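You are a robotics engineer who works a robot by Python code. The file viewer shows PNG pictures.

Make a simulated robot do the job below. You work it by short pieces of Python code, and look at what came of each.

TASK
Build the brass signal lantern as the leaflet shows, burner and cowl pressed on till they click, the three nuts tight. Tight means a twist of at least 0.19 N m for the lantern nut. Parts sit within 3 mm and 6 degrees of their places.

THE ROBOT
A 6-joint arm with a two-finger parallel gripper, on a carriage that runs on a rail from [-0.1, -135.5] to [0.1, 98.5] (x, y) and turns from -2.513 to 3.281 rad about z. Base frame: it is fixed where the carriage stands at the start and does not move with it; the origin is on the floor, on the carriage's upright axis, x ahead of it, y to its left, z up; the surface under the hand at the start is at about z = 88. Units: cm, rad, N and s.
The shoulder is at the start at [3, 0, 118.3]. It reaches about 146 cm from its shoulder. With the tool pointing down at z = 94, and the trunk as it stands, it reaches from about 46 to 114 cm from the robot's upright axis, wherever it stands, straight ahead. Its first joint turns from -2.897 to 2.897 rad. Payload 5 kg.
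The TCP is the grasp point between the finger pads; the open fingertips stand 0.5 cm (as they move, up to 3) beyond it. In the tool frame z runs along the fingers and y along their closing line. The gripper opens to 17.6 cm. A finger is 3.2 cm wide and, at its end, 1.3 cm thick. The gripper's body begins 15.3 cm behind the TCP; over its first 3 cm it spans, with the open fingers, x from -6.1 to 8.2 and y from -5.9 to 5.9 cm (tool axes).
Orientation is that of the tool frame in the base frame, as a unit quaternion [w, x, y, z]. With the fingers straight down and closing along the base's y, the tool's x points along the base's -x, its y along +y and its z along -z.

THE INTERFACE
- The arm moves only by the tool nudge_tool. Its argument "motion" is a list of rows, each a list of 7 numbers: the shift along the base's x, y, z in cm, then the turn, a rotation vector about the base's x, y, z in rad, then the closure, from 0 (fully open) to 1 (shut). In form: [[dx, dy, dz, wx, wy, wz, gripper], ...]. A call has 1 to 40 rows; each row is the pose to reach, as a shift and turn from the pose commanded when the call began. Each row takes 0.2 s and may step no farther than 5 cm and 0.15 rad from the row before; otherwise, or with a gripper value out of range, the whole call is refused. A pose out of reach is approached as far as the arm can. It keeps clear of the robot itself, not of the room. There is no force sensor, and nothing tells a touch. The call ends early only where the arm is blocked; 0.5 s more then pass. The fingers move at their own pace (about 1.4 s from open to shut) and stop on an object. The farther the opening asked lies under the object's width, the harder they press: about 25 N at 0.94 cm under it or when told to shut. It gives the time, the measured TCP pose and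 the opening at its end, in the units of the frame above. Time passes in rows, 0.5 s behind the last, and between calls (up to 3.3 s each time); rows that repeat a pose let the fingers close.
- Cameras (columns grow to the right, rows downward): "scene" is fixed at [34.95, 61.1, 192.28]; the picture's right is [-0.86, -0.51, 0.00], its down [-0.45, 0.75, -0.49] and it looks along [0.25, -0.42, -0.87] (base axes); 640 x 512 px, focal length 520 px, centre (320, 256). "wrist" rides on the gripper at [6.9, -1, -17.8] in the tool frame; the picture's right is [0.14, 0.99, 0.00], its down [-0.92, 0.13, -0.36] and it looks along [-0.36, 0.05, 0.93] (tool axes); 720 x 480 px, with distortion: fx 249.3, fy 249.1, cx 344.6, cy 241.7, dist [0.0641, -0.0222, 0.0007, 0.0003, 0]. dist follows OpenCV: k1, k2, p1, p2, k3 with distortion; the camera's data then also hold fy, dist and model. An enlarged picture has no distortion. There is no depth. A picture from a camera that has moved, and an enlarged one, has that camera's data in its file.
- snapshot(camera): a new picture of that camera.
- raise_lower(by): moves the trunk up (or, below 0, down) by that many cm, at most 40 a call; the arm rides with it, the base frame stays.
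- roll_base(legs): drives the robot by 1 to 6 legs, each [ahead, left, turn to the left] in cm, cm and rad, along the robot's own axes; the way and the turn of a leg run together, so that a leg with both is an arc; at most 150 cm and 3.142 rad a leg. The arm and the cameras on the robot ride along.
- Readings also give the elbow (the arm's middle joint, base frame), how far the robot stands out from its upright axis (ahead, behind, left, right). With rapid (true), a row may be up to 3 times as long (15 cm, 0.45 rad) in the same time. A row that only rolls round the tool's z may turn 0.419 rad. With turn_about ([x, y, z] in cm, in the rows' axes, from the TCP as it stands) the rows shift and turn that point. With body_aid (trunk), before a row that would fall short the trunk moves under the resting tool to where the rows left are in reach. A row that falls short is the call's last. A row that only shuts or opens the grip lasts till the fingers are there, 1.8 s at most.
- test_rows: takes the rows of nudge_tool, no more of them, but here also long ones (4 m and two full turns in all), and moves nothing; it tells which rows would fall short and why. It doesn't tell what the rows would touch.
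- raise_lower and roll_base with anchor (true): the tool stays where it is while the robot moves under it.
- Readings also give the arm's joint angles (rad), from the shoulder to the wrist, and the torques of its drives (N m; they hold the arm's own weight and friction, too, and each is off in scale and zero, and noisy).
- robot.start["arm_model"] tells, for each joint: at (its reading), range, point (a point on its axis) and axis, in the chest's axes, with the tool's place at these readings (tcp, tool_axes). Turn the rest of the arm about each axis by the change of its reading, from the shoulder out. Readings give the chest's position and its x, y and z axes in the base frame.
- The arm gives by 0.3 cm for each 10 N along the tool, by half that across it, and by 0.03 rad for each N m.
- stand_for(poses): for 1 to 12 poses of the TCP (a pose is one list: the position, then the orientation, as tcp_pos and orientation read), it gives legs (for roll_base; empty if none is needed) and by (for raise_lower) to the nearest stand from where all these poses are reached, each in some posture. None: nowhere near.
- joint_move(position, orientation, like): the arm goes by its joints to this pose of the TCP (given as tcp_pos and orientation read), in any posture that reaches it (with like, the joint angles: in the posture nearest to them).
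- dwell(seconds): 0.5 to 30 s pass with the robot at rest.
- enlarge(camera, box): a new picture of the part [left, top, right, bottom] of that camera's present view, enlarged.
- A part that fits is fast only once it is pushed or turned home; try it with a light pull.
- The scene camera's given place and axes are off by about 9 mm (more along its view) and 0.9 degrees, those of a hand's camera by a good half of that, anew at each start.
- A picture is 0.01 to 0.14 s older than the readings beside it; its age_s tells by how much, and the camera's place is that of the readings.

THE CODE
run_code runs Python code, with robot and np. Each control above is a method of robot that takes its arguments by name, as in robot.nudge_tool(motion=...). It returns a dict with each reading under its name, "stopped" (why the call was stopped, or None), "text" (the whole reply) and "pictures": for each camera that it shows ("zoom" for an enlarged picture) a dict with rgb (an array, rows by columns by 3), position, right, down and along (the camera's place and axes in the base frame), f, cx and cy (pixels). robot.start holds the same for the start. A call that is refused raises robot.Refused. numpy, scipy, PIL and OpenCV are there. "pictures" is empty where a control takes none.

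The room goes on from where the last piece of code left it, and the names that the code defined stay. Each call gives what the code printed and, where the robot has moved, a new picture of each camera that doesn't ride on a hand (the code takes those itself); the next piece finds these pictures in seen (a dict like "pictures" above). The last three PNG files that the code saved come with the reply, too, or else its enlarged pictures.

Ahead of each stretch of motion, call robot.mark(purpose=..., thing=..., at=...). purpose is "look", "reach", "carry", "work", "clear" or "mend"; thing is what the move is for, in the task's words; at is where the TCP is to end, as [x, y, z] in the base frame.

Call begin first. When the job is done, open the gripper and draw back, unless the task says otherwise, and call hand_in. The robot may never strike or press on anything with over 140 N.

Request:
begin()

```text
The code runs in /workdir/runs/start0.
clock: 0.0
tcp_pos: [58.83, -5.8, 119.95]
orientation: [-0.001, 0.0, 1.0, 0.0]
opening: 17.57
joint angles: [0.106, 0.208, 0.0, 2.084, 0.0, 0.85, -0.106]
joint torques: [0.54, -39.25, 0.76, -19.11, 0.41, 0.53, 0.53]
elbow: [20.74, -1.93, 181.01]
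trunk travel left (down, up): [-15.0, 20.0]
robot x, y, heading: [0.11, -0.1, 0.001]
stands out: [64.9, 24.7, 121.5, 158.5]
chest position: [-0.11, 0.08, 118.4]
chest axes: [[1.0, 0.0, 0.0], [0.0, 1.0, 0.0], [0.0, 0.0, 1.0]]
at 0 s; pictures: scene
```

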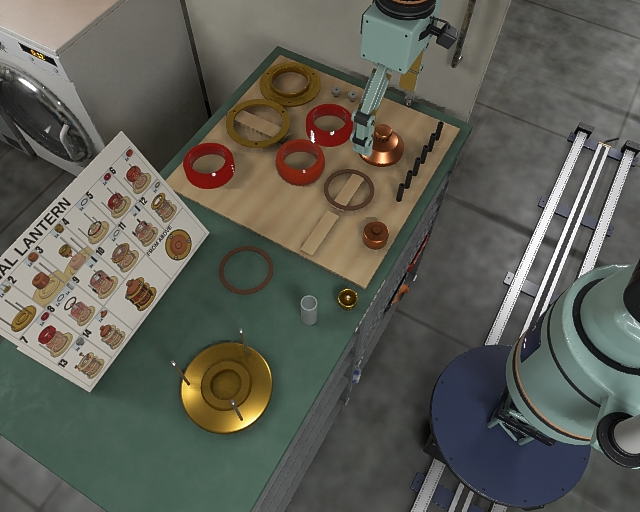

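```python
from PIL import Image
import cv2, os
print(robot.start.keys())
print(robot.start['arm_model'])
def save(p,name,scale=1):
    im=Image.fromarray(p['rgb'] if isinstance(p,dict) else p)
    if scale!=1: im=im.resize((int(im.width*scale),int(im.height*scale)),Image.LANCZOS)
    im.save(name)
r=robot.enlarge(camera='scene',box=[0,120,230,400])
print(r['text']); 
z=r['pictures']['zoom']; print({k:(v if k!='rgb' else v.shape) for k,v in z.items()})
save(z,'leaf.png')
w=robot.snapshot(camera='wrist')['pictures']['wrist']; print({k:(v if k!='rgb' else v.shape) for k,v in w.items()})
save(w,'w0.png')
s=robot.start['pictures']['scene'];print({k:(v if k!='rgb' else v.shape) for k,v in s.items()})
```

```text
dict_keys(['stopped', 'text', 'clock', 'tcp_pos', 'orientation', 'opening', 'joint angles', 'joint torques', 'elbow', 'trunk travel left (down, up)', 'robot x, y, heading', 'stands out', 'chest position', 'chest axes', 'pictures', 'arm_model'])
{'at': [0.10559, 0.20857, 0.0, 2.08357, 0.0, 0.84945, -0.10577], 'range': [[-2.86234, 2.86234], [-1.46608, 2.05949], [0.0, 0.0], [0.03491, 2.56563], [-2.86234, 2.86234], [-2.00713, 2.00713], [-3.00197, 3.00197]], 'point': [[3.0, 0.0, -17.8], [3.0, 0.0, 0.0], [7.01, -0.43, 19.07], [20.75, -1.88, 62.62], [34.95, -3.39, 56.06], [58.83, -5.92, 34.94], [58.83, -5.92, 27.94]], 'axis': [[0.0, 0.0, -1.0], [0.1055, 0.9944, 0.0], [0.0, 0.0, 0.0], [0.1055, 0.9944, 0.0], [0.7468, -0.0792, -0.6603], [0.1054, 0.9944, -0.0001], [0.0, -0.0001, -1.0]], 'slides': [False, False, False, False, False, False, False], 'tcp': [58.83, -5.92, 1.64], 'tool_axes': [[-1.0, -0.0001, 0.0], [-0.0001, 1.0, -0.0001], [0.0, -0.0001, -1.0]]}
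1.83 times; it has an f, cx and cy of its own
{'position': array([ 34.95,  61.1 , 192.28]), 'right': array([-0.8594, -0.5113,  0.    ]), 'down': array([-0.447 ,  0.7512, -0.4856]), 'along': array([ 0.2483, -0.4173, -0.8742]), 'f': 951.5, 'cx': 585.1, 'cy': 248.7, 'age_s': 0.113, 'rgb': (512, 640, 3)}
{'position': array([ 51.82,  -6.82, 137.86]), 'right': array([-1.391e-01,  9.903e-01, -7.000e-04]), 'down': array([0.923 , 0.1298, 0.3623]), 'along': array([ 0.3589,  0.0498, -0.932 ]), 'f': 249.3, 'cx': 344.6, 'cy': 241.7, 'fy': 249.1, 'dist': array([ 0.0641, -0.0222,  0.0007,  0.0003,  0.    ]), 'model': 'radial', 'age_s': 0.114, 'rgb': (480, 720, 3)}
{'position': array([ 34.95,  61.1 , 192.28]), 'right': array([-0.8594, -0.5113,  0.    ]), 'down': array([-0.447 ,  0.7512, -0.4856]), 'along': array([ 0.2483, -0.4173, -0.8742]), 'f': 520.4, 'cx': 320.0, 'cy': 256.0, 'age_s': 0.113, 'rgb': (512, 640, 3)}
at 0 s; pictures: leaf.png, w0.png
```

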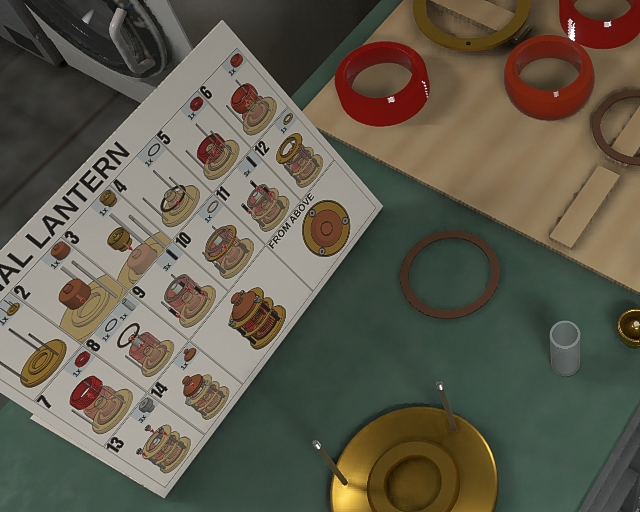

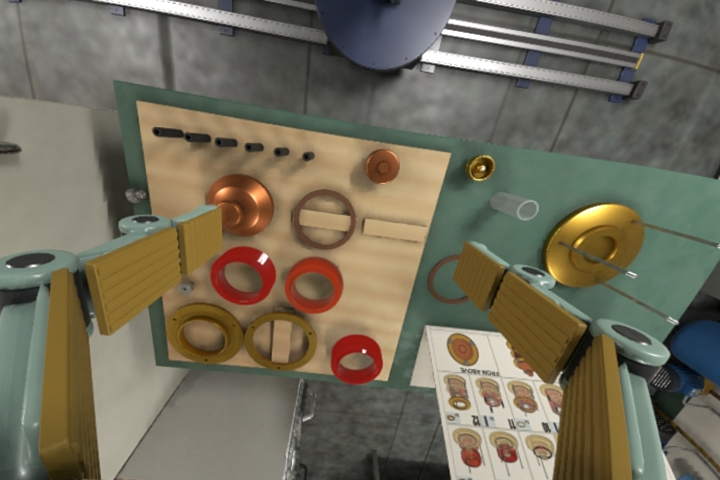

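```python
S=robot.start['pictures']['scene']
def ray(p,u,v):
    if 'dist' in p:
        K=np.array([[p['f'],0,p['cx']],[0,p.get('fy',p['f']),p['cy']],[0,0,1]])
        x,y=cv2.undistortPoints(np.array([[[u,v]]],float),K,np.array(p['dist']))[0,0]
    else:
        x=(u-p['cx'])/p['f'];y=(v-p['cy'])/p['f']
    d=p['right']*x+p['down']*y+p['along']
    return d/np.linalg.norm(d)
def onz(p,u,v,z):
    d=ray(p,u,v);return p['position']+d*(z-p['position'][2])/d[2]
def proj(p,P):
    P=np.atleast_2d(np.array(P,float))-p['position']
    c=np.stack([P@p['right'],P@p['down'],P@p['along']],1)
    x=c[:,0]/c[:,2];y=c[:,1]/c[:,2]
    if 'dist' in p:
        k1,k2,p1,p2,k3=p['dist'];r2=x*x+y*y;f=1+k1*r2+k2*r2*r2+k3*r2**3
        x,y=x*f+2*p1*x*y+p2*(r2+2*x*x),y*f+p1*(r2+2*y*y)+2*p2*x*y
    return np.stack([x*p['f']+p['cx'],y*p.get('fy',p['f'])+p['cy']],1)
def zoom(cam,box):
    return robot.enlarge(camera=cam,box=[int(b) for b in box])['pictures']['zoom']
# mosaic at 6x
Z=6
mos=np.zeros((512*Z,640*Z,3),np.float32);wt=np.zeros((512*Z,640*Z),np.float32)
def addtile(box):
    z=zoom('scene',box)
    H=np.array([[z['f']/S['f']/Z,0,z['cx']-z['f']/S['f']*S['cx']],[0,z['f']/S['f']/Z,z['cy']-z['f']/S['f']*S['cy']]])
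    t=cv2.warpAffine(z['rgb'].astype(np.float32),H,(640*Z,512*Z),flags=cv2.INTER_CUBIC|cv2.WARP_INVERSE_MAP)
    m=np.zeros(z['rgb'].shape[:2],np.float32);m[3:-3,3:-3]=1
    m=cv2.warpAffine(m,H,(640*Z,512*Z),flags=cv2.INTER_NEAREST|cv2.WARP_INVERSE_MAP)
    mos[:]+=t*m[...,None];wt[:]+=m
    return z
for x in range(0,480,95):
    for y in range(40,440,75):
        z=addtile([x,y,x+106,y+85])
print({k:(v if k!='rgb' else v.shape) for k,v in z.items()})
M=np.clip(mos/np.maximum(wt,1e-6)[...,None],0,255).astype(np.uint8)
save(M[100*Z:410*Z,0:230*Z],'leafm.png')
```

```text
{'position': array([ 34.95,  61.1 , 192.28]), 'right': array([-0.8594, -0.5113,  0.    ]), 'down': array([-0.447 ,  0.7512, -0.4856]), 'along': array([ 0.2483, -0.4173, -0.8742]), 'f': 3134.5, 'cx': -932.9, 'cy': -957.7, 'age_s': 0.113, 'rgb': (512, 640, 3)}
at 0 s; pictures: leafm.png
```

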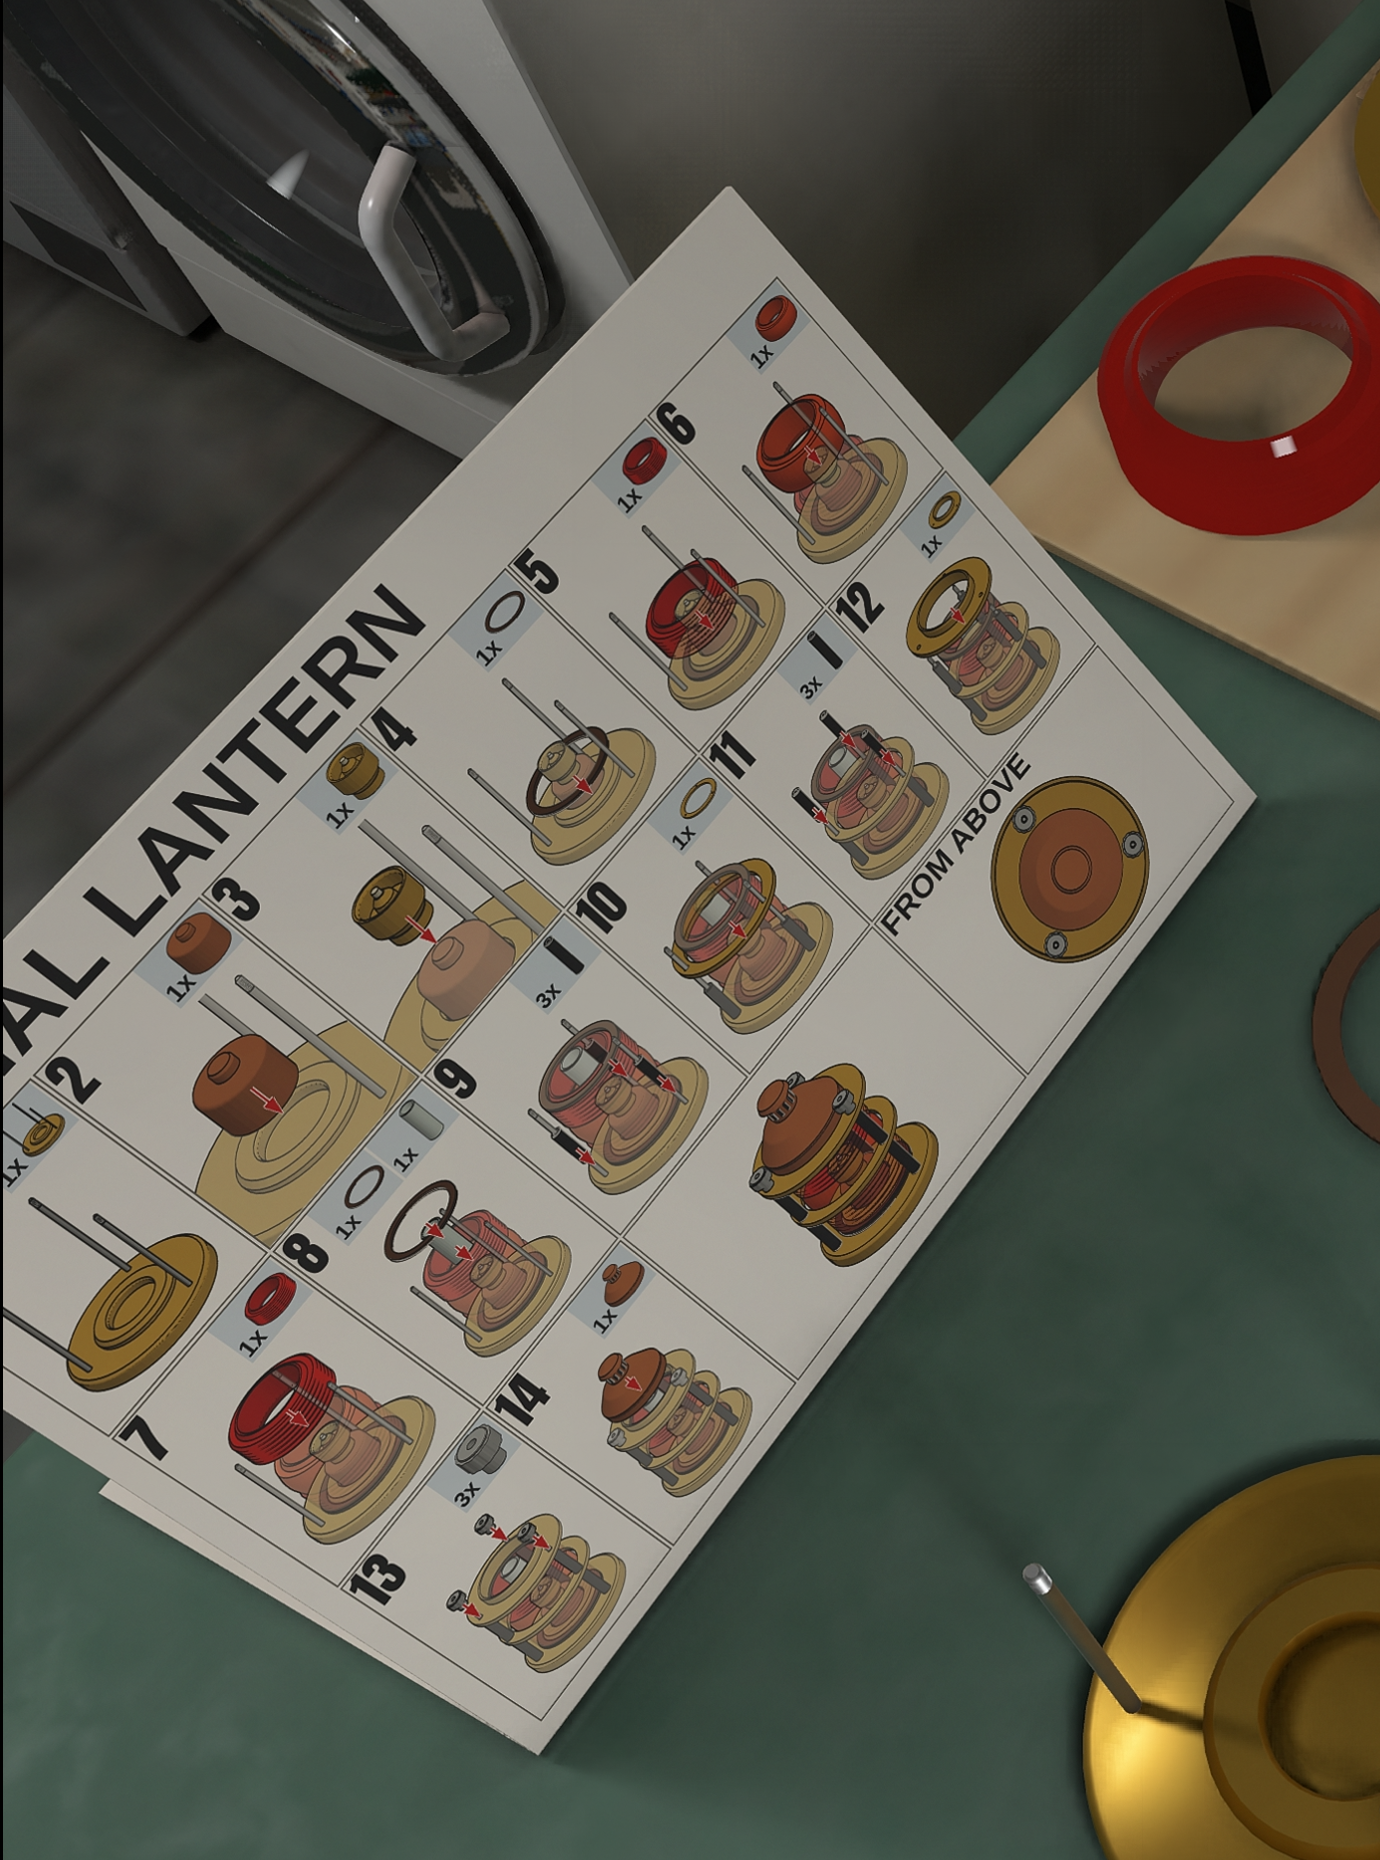

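```python
L=M[100*Z:410*Z,0:230*Z]
src=np.float32([[778,278],[1233,800],[541,1719],[113,1437]])
W=2400;Hh=1500
dst=np.float32([[W,0],[W,Hh],[0,Hh],[0,Hh/3]])+np.float32([40,60])
Hm=cv2.getPerspectiveTransform(src,dst)
R=cv2.warpPerspective(L,Hm,(W+80,Hh+120),flags=cv2.INTER_CUBIC)
R=np.clip(R.astype(float)*1.5,0,255).astype(np.uint8)
save(R[:, :1260],'l1.png');save(R[:,1220:],'l2.png')
save(np.clip(M[40*Z:330*Z,160*Z:475*Z]*1.25,0,255).astype(np.uint8),'parts.png')
```

```text
at 0 s; pictures: l1.png, l2.png, parts.png
```

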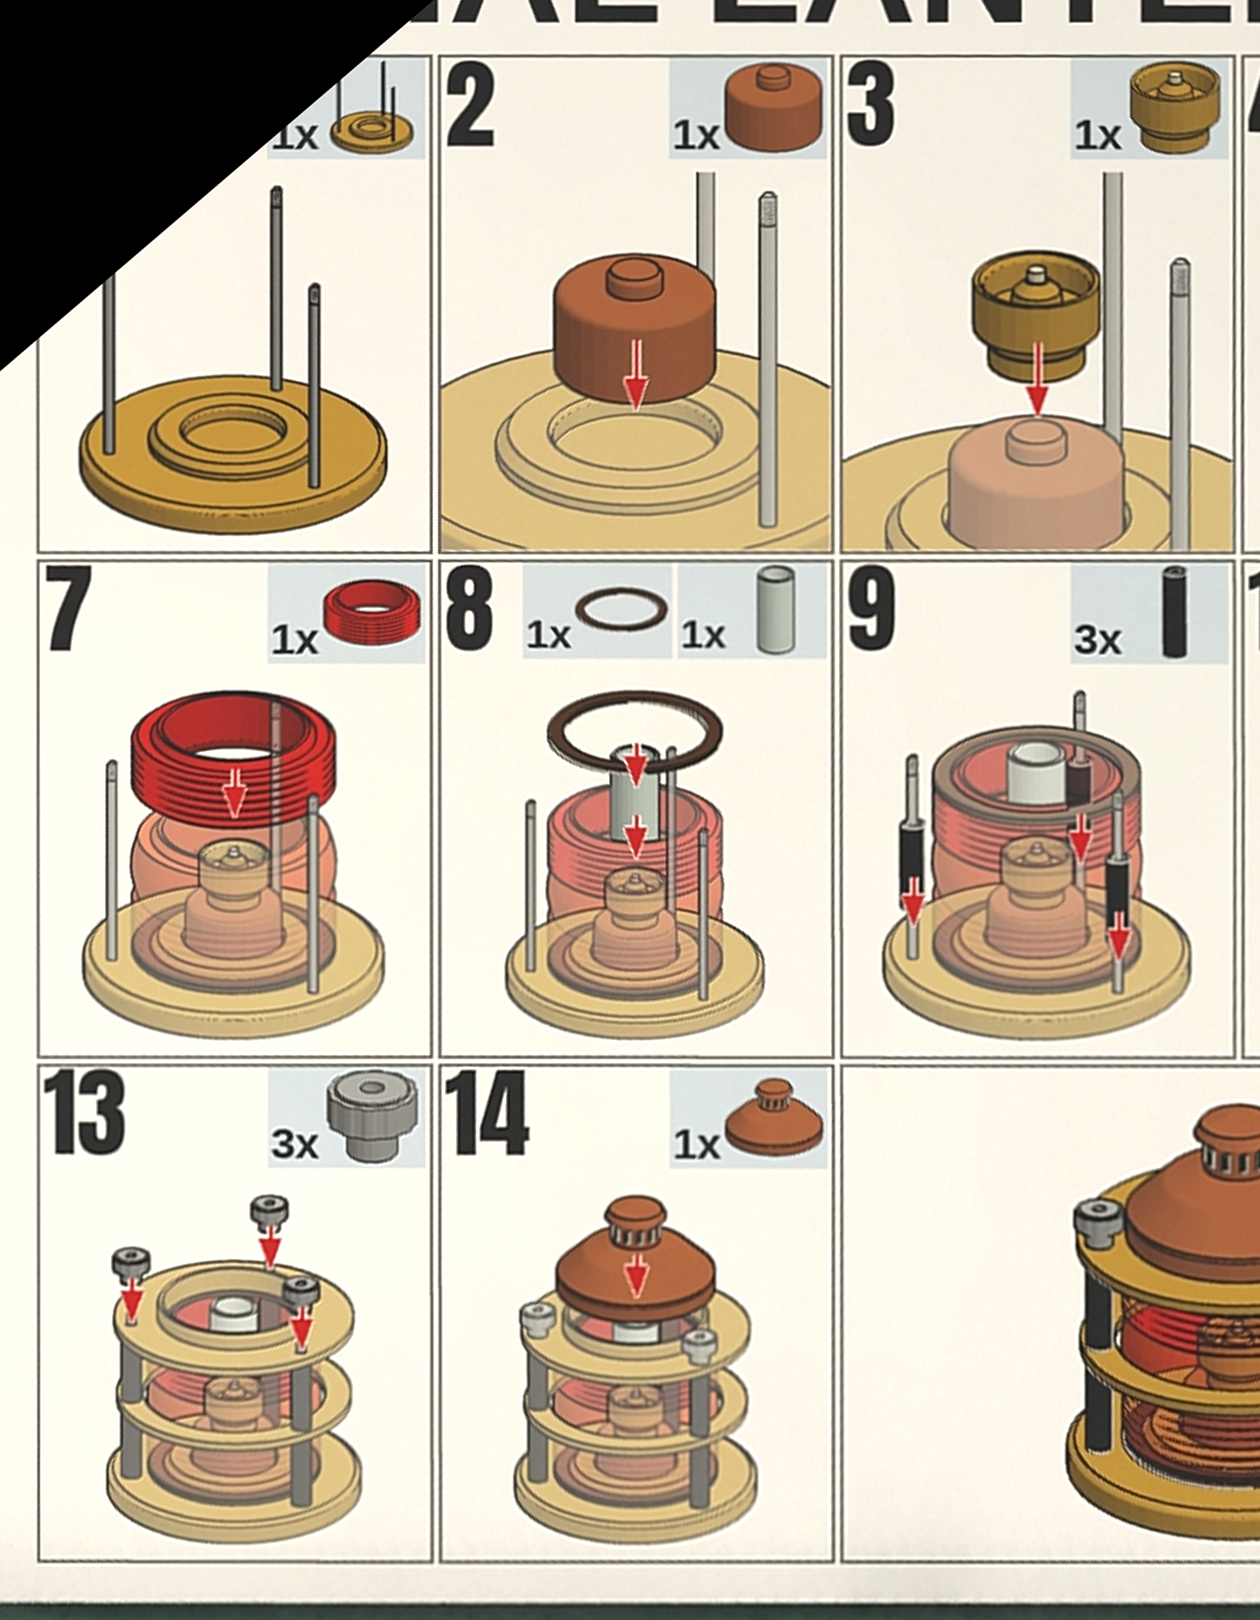

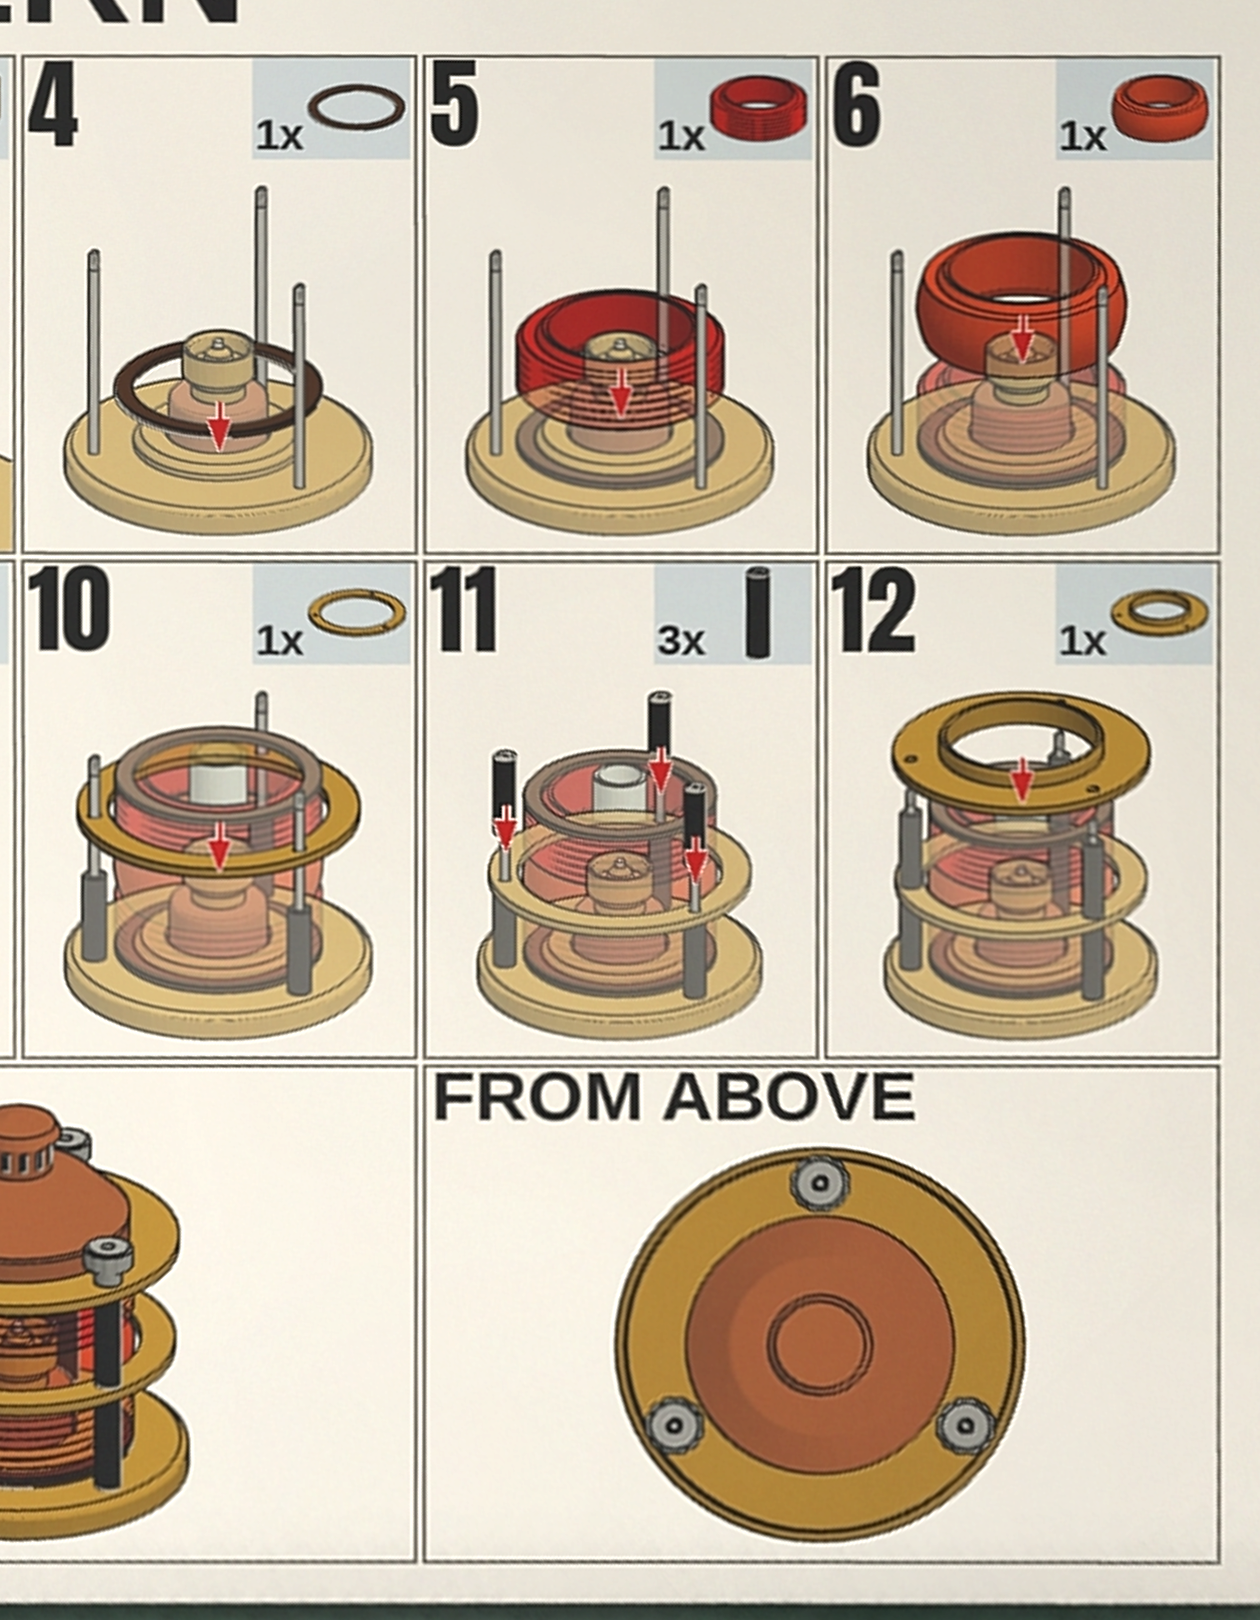

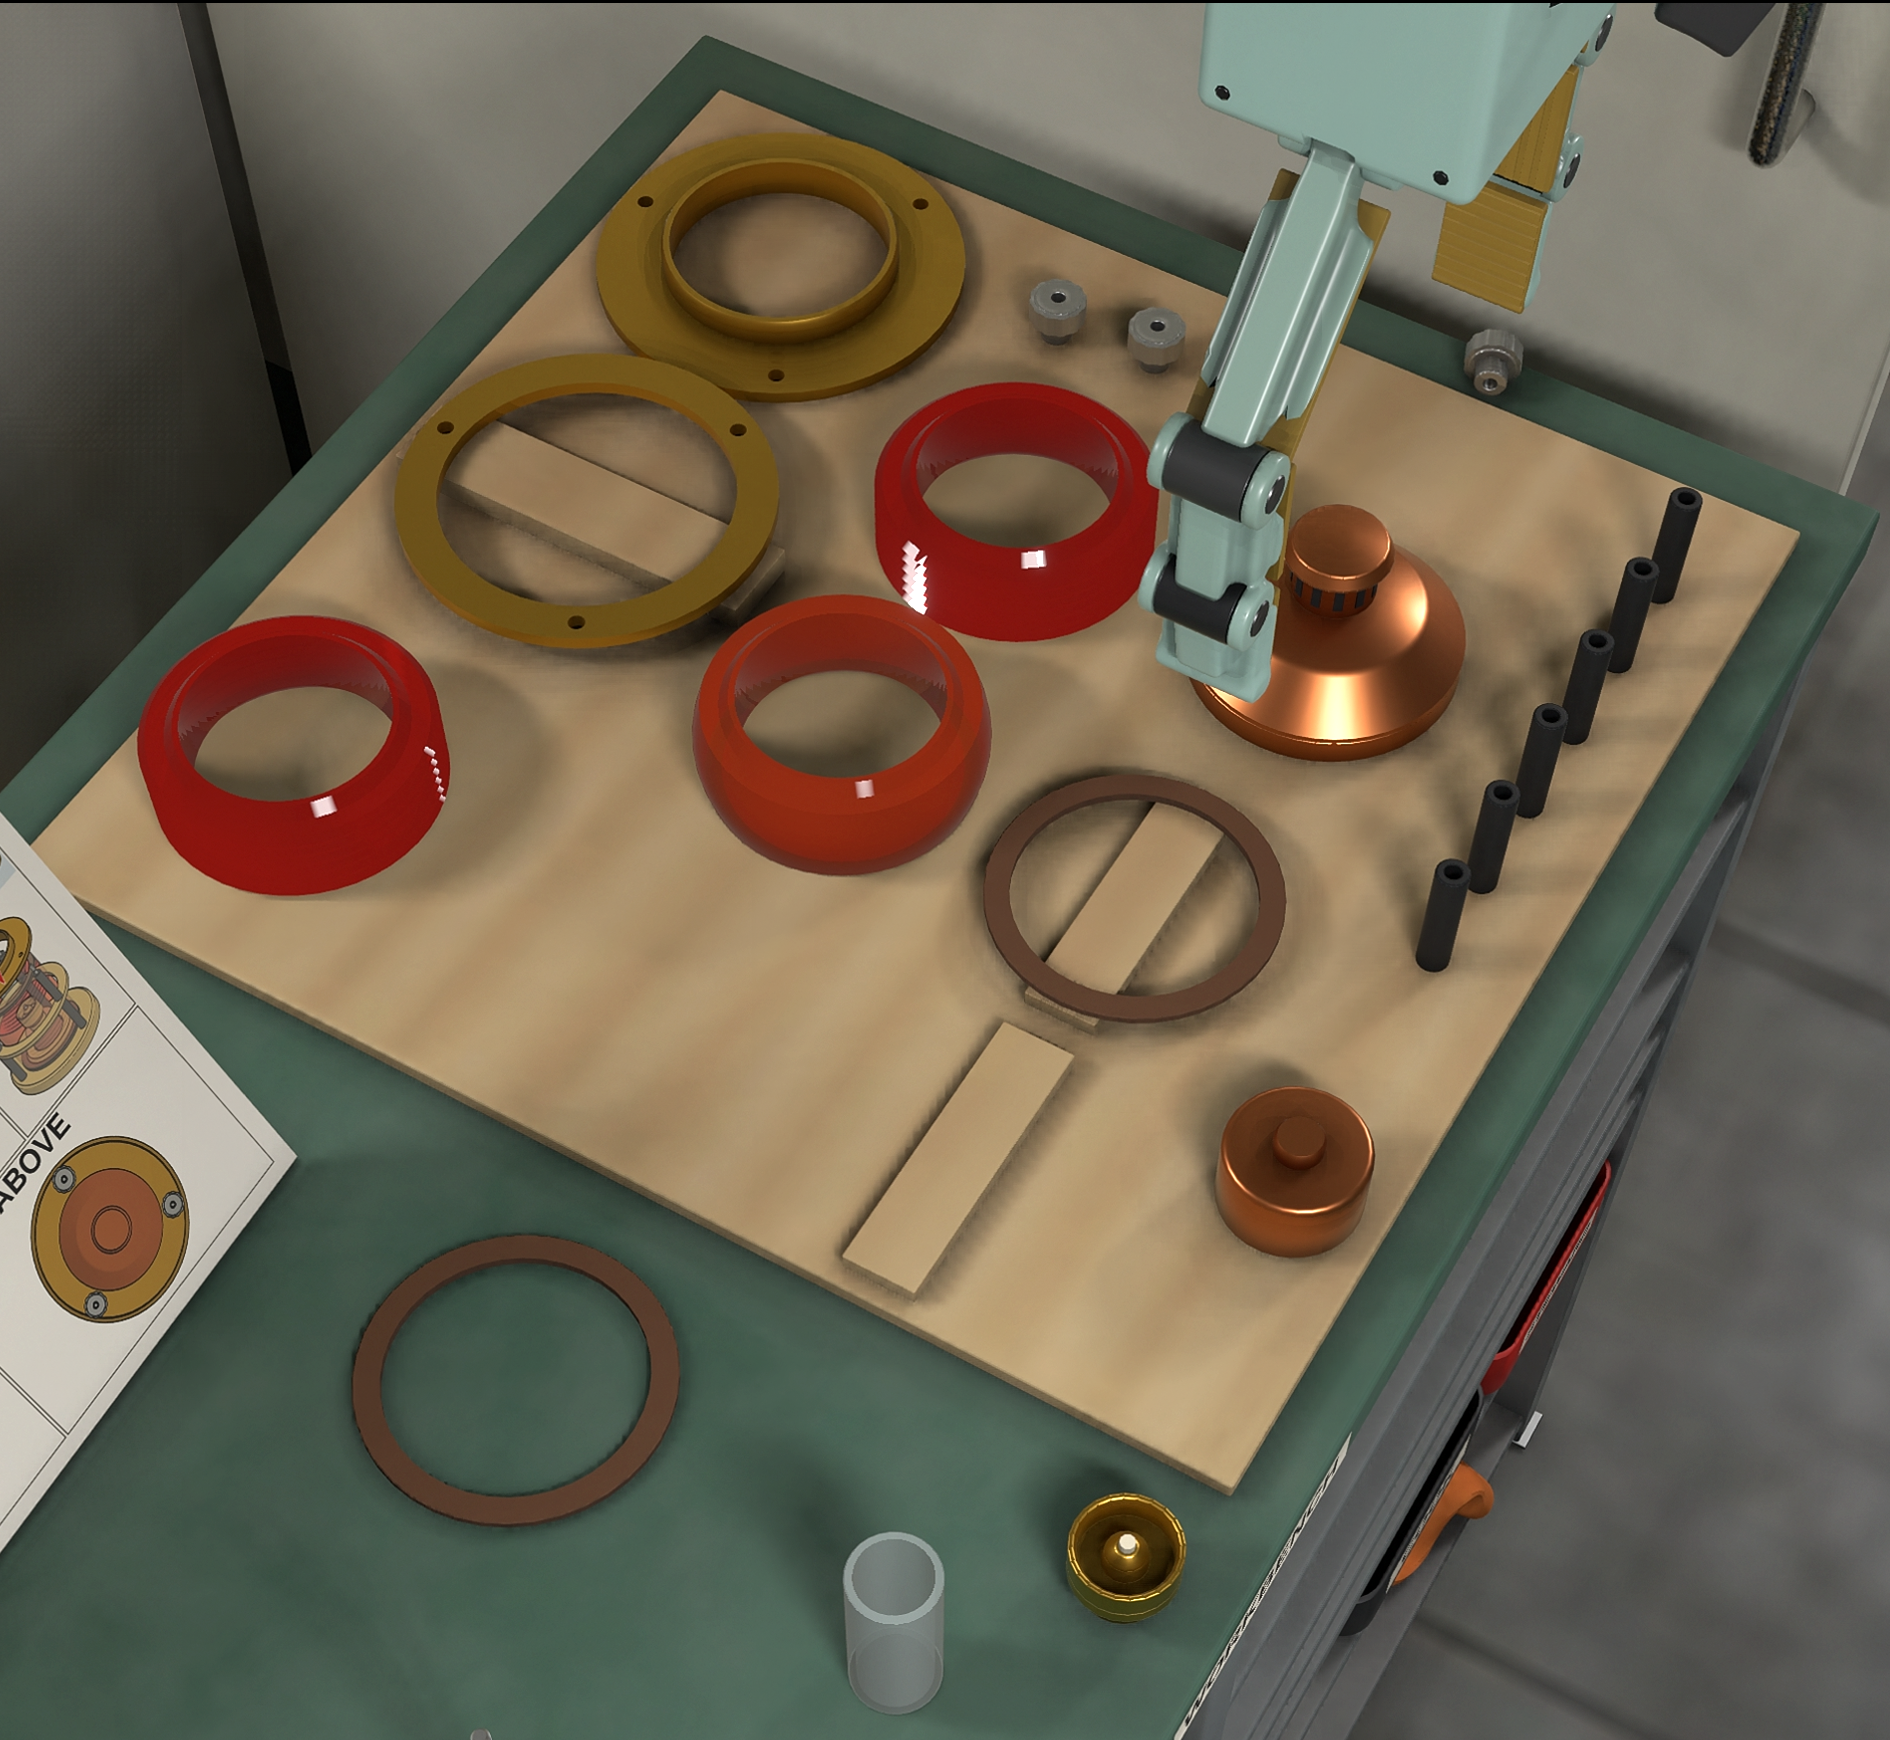

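```python
import pickle
def mosaic(cam,box,Z=6):
    """undistorted pinhole mosaic of box (raw px) ; returns picture dict"""
    l,t,r_,b=box
    W,H=(640,512) if cam=='scene' else (720,480)
    tw,th=int(np.ceil(W/Z)),int(np.ceil(H/Z))
    nx=max(1,int(np.ceil((r_-l-tw)/(tw*0.8)))+1);ny=max(1,int(np.ceil((b-t-th)/(th*0.8)))+1)
    xs=np.linspace(l,r_-tw,nx) if nx>1 else [(l+r_-tw)/2]
    ys=np.linspace(t,b-th,ny) if ny>1 else [(t+b-th)/2]
    tiles=[]
    for x in xs:
        for y in ys:
            x=int(np.clip(round(x),0,W-tw));y=int(np.clip(round(y),0,H-th))
            tiles.append(zoom(cam,[x,y,x+tw,y+th]))
    return tiles
T=mosaic('wrist',[0,0,200,100])
for z in T: print({k:(v if k!='rgb' else v.shape) for k,v in z.items()})
save(np.clip(M[270*Z:450*Z,150*Z:375*Z]*1.25,0,255).astype(np.uint8),'base.png')
save(cv2.resize(np.clip(M[75*Z:125*Z,320*Z:430*Z]*1.4,0,255).astype(np.uint8),None,fx=2,fy=2,interpolation=cv2.INTER_CUBIC),'nuts.png')
```

```text
{'position': array([ 51.82,  -6.82, 137.86]), 'right': array([-1.391e-01,  9.903e-01, -7.000e-04]), 'down': array([0.923 , 0.1298, 0.3623]), 'along': array([ 0.3589,  0.0498, -0.932 ]), 'f': 1375.9, 'cx': 1905.4, 'cy': 1338.5, 'age_s': 0.114, 'rgb': (482, 720, 3)}
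{'position': array([ 51.82,  -6.82, 137.86]), 'right': array([-1.391e-01,  9.903e-01, -7.000e-04]), 'down': array([0.923 , 0.1298, 0.3623]), 'along': array([ 0.3589,  0.0498, -0.932 ]), 'f': 1429.9, 'cx': 1953.5, 'cy': 1260.7, 'age_s': 0.114, 'rgb': (482, 720, 3)}
{'position': array([ 51.82,  -6.82, 137.86]), 'right': array([-1.391e-01,  9.903e-01, -7.000e-04]), 'down': array([0.923 , 0.1298, 0.3623]), 'along': array([ 0.3589,  0.0498, -0.932 ]), 'f': 1542.2, 'cx': 1576.9, 'cy': 1441.4, 'age_s': 0.114, 'rgb': (482, 720, 3)}
{'position': array([ 51.82,  -6.82, 137.86]), 'right': array([-1.391e-01,  9.903e-01, -7.000e-04]), 'down': array([0.923 , 0.1298, 0.3623]), 'along': array([ 0.3589,  0.0498, -0.932 ]), 'f': 1554.1, 'cx': 1584.7, 'cy': 1329.5, 'age_s': 0.114, 'rgb': (482, 720, 3)}
at 0 s; pictures: base.png, nuts.png
```

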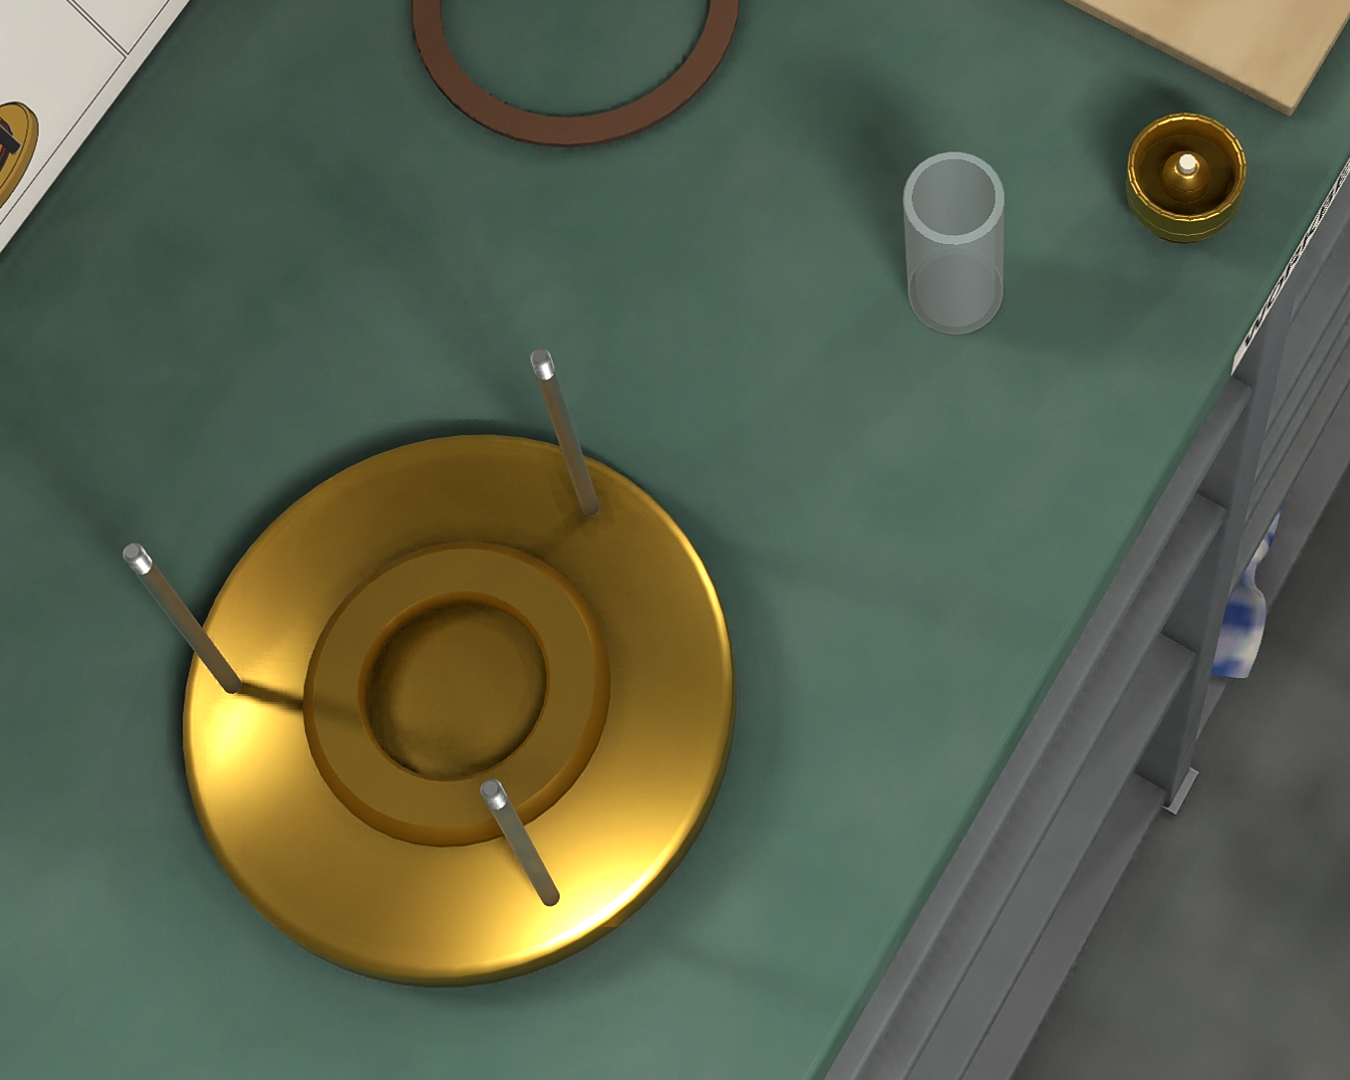

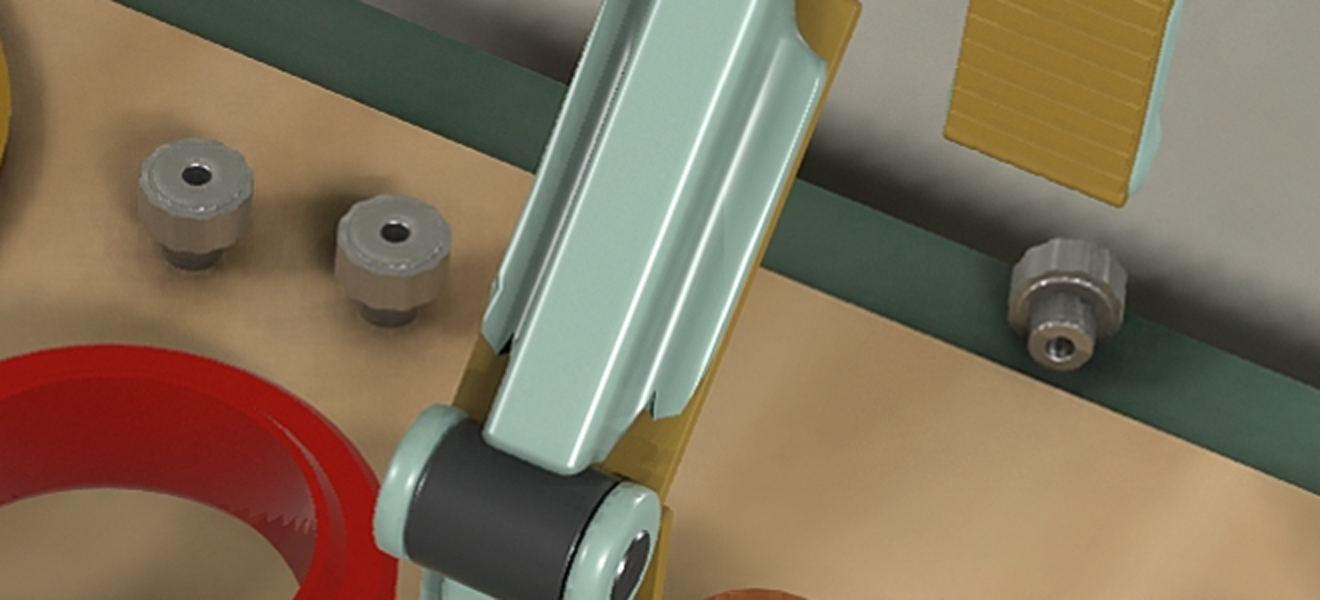

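```python
from scipy.spatial.transform import Rotation as Rot
from scipy.optimize import least_squares
def stitch(tiles,F):
    ext=[]
    for z in tiles:
        h,w=z['rgb'].shape[:2]
        ext.append([(0-z['cx'])/z['f'],(0-z['cy'])/z['f'],(w-z['cx'])/z['f'],(h-z['cy'])/z['f']])
    ext=np.array(ext);x0,y0=ext[:,:2].min(0);x1,y1=ext[:,2:].max(0)
    W=int((x1-x0)*F);H=int((y1-y0)*F);cx=-x0*F;cy=-y0*F
    acc=np.zeros((H,W,3),np.float32);ww=np.zeros((H,W),np.float32)
    for z in tiles:
        s=z['f']/F
        # pixel-centre convention kept: u=f*x+cx-0.5 in array index
        A=np.array([[s,0,z['cx']-0.5-s*(cx-0.5)],[0,s,z['cy']-0.5-s*(cy-0.5)]])
        t=cv2.warpAffine(z['rgb'],A,(W,H),flags=cv2.INTER_CUBIC|cv2.WARP_INVERSE_MAP).astype(np.float32)
        m=np.zeros(z['rgb'].shape[:2],np.float32);m[3:-3,3:-3]=1
        m=cv2.distanceTransform(m.astype(np.uint8),cv2.DIST_L2,3)
        m=cv2.warpAffine(m,A,(W,H),flags=cv2.INTER_NEAREST|cv2.WARP_INVERSE_MAP)
        acc+=t*m[...,None];ww+=m
    p={k:tiles[0][k] for k in ['position','right','down','along']}
    p.update(f=F,cx=cx,cy=cy,rgb=np.clip(acc/np.maximum(ww,1e-6)[...,None],0,255).astype(np.uint8))
    return p
def big(cam,box,Z=6):
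    f0=520.4 if cam=='scene' else 249.3
    return stitch(mosaic(cam,box,Z),f0*Z)
def crop(p,l,t,r_,b):
    l,t=max(0,int(l)),max(0,int(t));q=dict(p);q['rgb']=p['rgb'][t:int(b),l:int(r_)];q['cx']=p['cx']-l;q['cy']=p['cy']-t;return q
W0=big('wrist',[0,60,720,480],6)
print(W0['rgb'].shape,W0['cx'],W0['cy'])
S0=big('scene',[150,30,490,450],6)
print(S0['rgb'].shape,S0['cx'],S0['cy'])
save(W0['rgb'][100:2100,600:2600],'w0a.png');save(W0['rgb'][400:1800,2400:4300],'w0b.png')
```

```text
(2586, 4401, 3) 2054.9009186071357 1092.788742857143
(2520, 2043, 3) 1021.5831633311813 1356.0972240154938
at 0 s; pictures: w0a.png, w0b.png
```

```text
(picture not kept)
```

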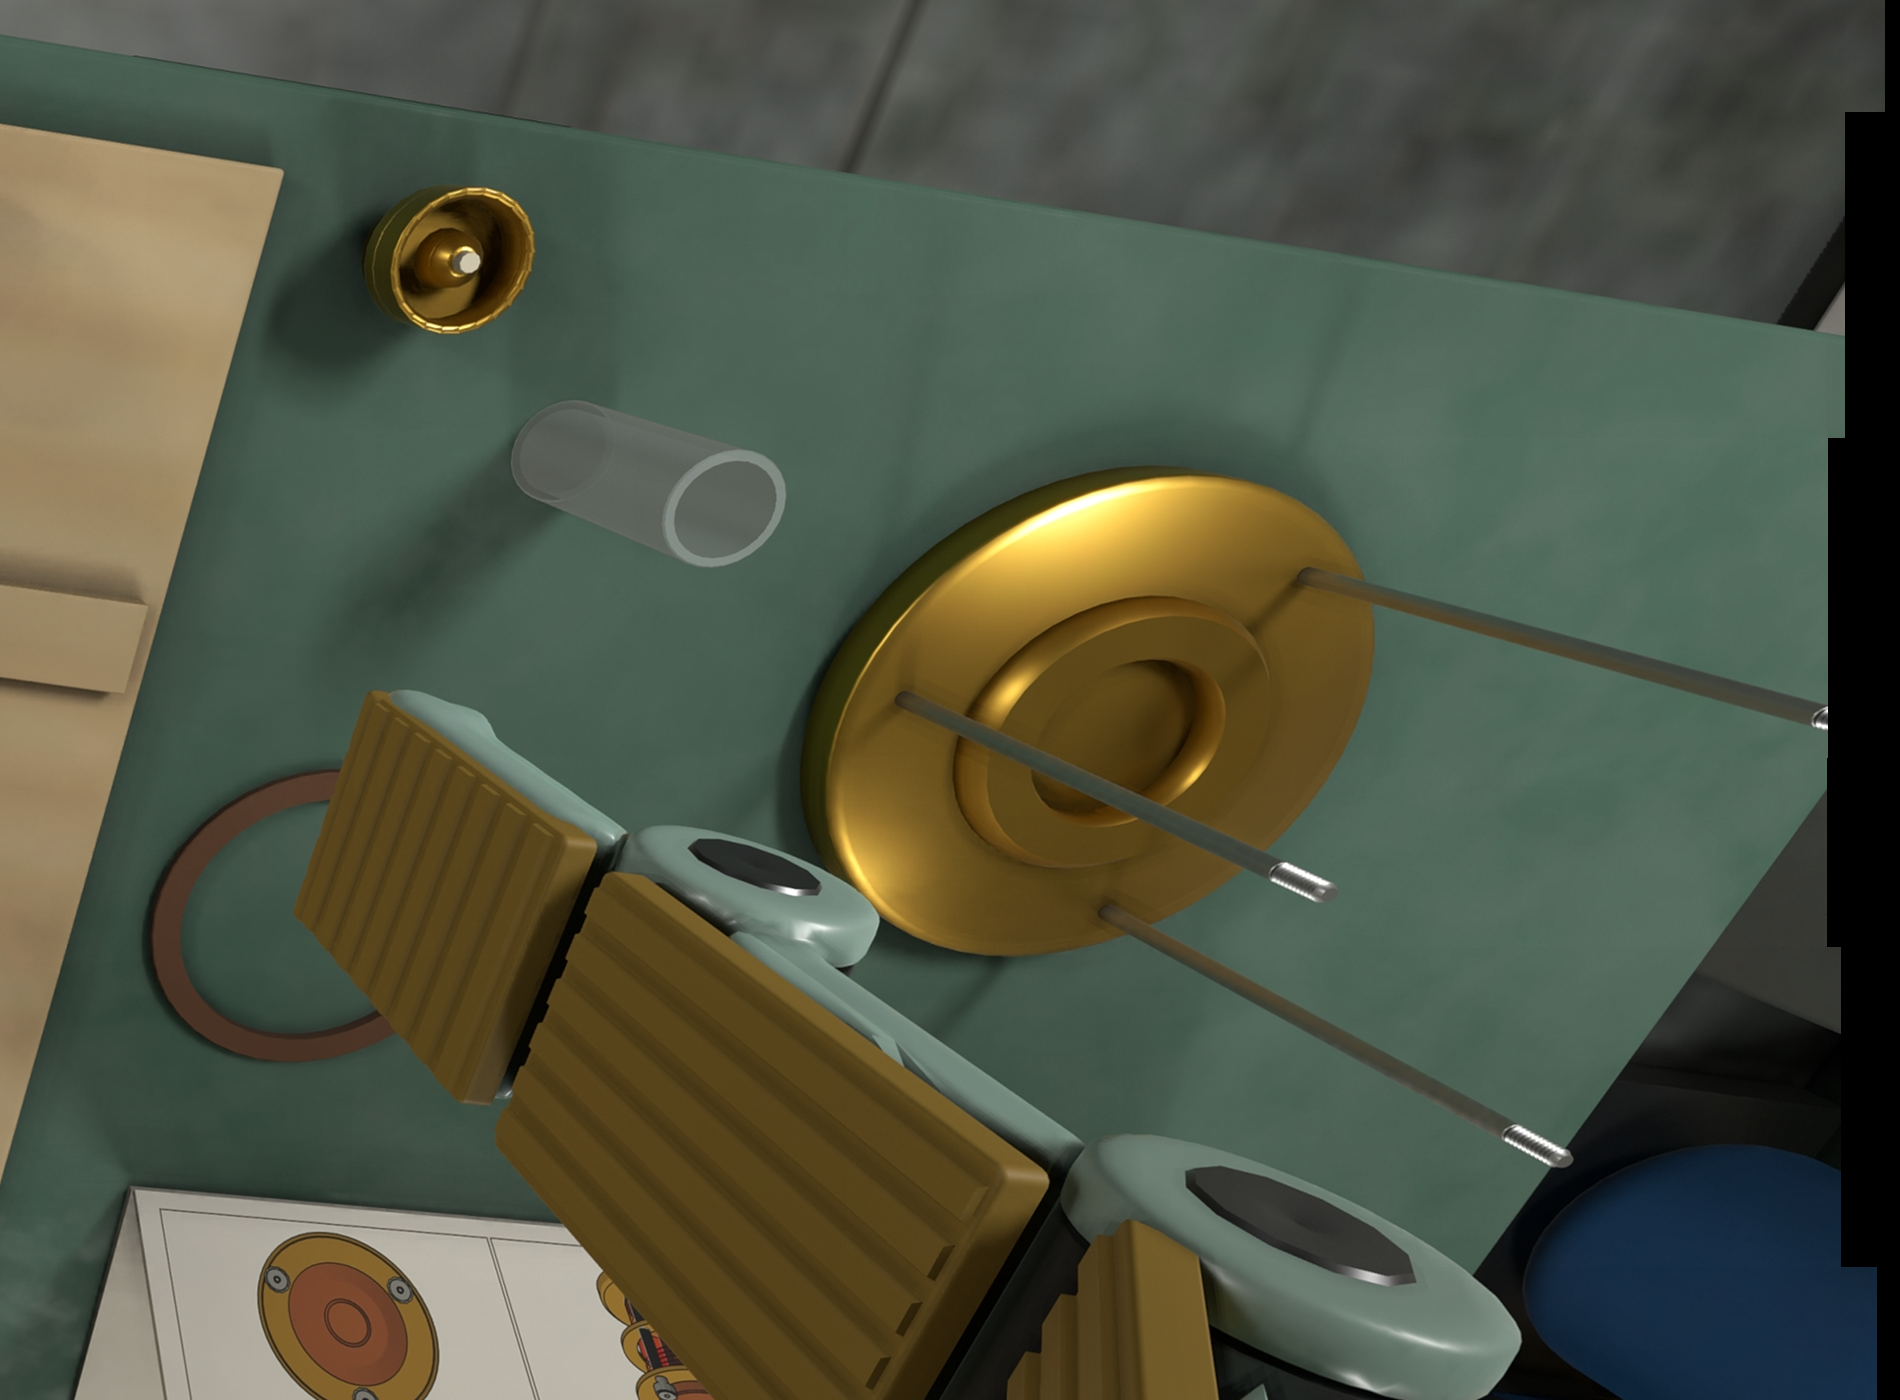

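```python
sp=lambda u,v:(u+61.58,v+60.1); sb=lambda u,v:(u+1.58,v+1440.1)
wa=lambda u,v:(u*2000/1932+600,v*2000/1932+100); wb=lambda u,v:(u+2400,v+400)
PT={'bA':(sp(721,91),wa(421,1620)),'bB':(sp(1799,533),wa(245,172)),'bC':(sp(1235,1488),wb(283,172)),
'tA':(sp(706,37),wa(352,1653)),'tB':(sp(1880,510),wa(120,62)),
'tp1':(sp(645,201),wa(624,1628)),'tp2':(sp(920,204),wa(446,1397)),'tp3':(sp(776,375),wa(775,1435)),
'g1':(sp(445,428),wa(1031,1678)),'g2':(sp(738,430),wa(883,1448)),'g3':(sp(576,622),wa(1208,1486)),
'tank':(sp(1301,1138),wa(1630,531)),'wick':(sp(1128,1543),wb(468,262)),'chim':(sp(894,1578),wb(724,508)),
'r1t':(sb(541,357),wb(1330,893)),'r2t':(sb(132,551),wb(1565,1160)),
'r1b':(sb(591,510),wb(903,699)),'r2b':(sb(234,687),wb(1106,912)),'r3b':(sb(551,899),wb(1306,576)),
'k1':(sp(1004,1021),wa(1512,912)),'k2':(sp(1074,1055),wa(1527,823)),'k3':(sp(914,1293),wa(1882,874)),'k4':(sp(843,1255),wa(1860,960)),
'nut1':(sp(1058,297),wa(499,1228)),'nutL':(sp(1490,383),wa(274,689))}
for i,(a,b) in enumerate(zip([(1685,497),(1642,568),(1597,640),(1550,714),(1502,792),(1453,871)],[(351,342),(523,368),(691,394),(859,419),(1024,445),(1186,470)])): PT['s%d'%i]=(sp(*a),wa(*b))
def tri(obs):
    A=np.zeros((3,3));b=np.zeros(3)
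    for p,uv in obs:
        d=ray(p,*uv);Q=np.eye(3)-np.outer(d,d);A+=Q;b+=Q@p['position']
    X=np.linalg.solve(A,b)
    return X,[np.linalg.norm(np.cross(ray(p,*uv),X-p['position'])) for p,uv in obs]
np.set_printoptions(precision=3,suppress=True,linewidth=160)
for k,(a,b) in PT.items():
    X,e=tri([(S0,a),(W0,b)]);print(k,X.round(2),np.round(e,2))
```

```text
bA [112.69 -45.78  83.67] [0.94 0.94]
bB [ 51.39 -40.91  89.17] [1.3 1.3]
bC [51.26 13.06 88.07] [0.43 0.43]
tA [116.27 -49.87  82.79] [1.07 1.07]
tB [ 48.9  -43.13  90.17] [1.26 1.26]
tp1 [110.54 -35.61  85.01] [0.7 0.7]
tp2 [100.02 -44.2   82.92] [0.61 0.61]
tp3 [ 98.62 -28.72  84.85] [0.35 0.35]
g1 [108.24 -16.05  87.65] [0.48 0.48]
g2 [ 97.18 -23.38  86.6 ] [0.29 0.29]
g3 [96.27 -9.14 87.86] [0.17 0.17]
tank [55.25  0.62 91.88] [0.62 0.62]
wick [53.04 18.23 90.89] [0.43 0.43]
chim [58.45 25.4  95.5 ] [0.32 0.32]
r1t [ 64.72  39.15 103.34] [0.13 0.13]
r2t [ 71.63  50.22 103.36] [0.04 0.04]
r1b [64.91 39.28 88.94] [0.12 0.12]
r2b [71.77 50.39 88.98] [0.01 0.01]
r3b [58.65 50.65 89.12] [0.07 0.07]
k1 [69.17 -0.51 87.75] [0.41 0.41]
k2 [65.82 -0.52 87.8 ] [0.5 0.5]
k3 [65.62 12.35 88.43] [0.38 0.38]
k4 [68.87 12.36 88.5 ] [0.31 0.31]
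nut1 [ 90.16 -40.81  83.84] [0.26 0.26]
nutL [ 70.5  -51.99  77.76] [0.88 0.88]
s0 [ 55.58 -36.19  92.95] [1.21 1.21]
s1 [ 55.6  -31.85  92.47] [1.11 1.11]
s2 [ 55.59 -27.19  92.43] [1.02 1.02]
s3 [ 55.55 -22.3   92.72] [0.96 0.96]
s4 [ 55.52 -17.53  92.83] [0.87 0.87]
s5 [ 55.47 -12.77  93.07] [0.8 0.8]
at 0 s; pictures: none, as the robot has not moved
```

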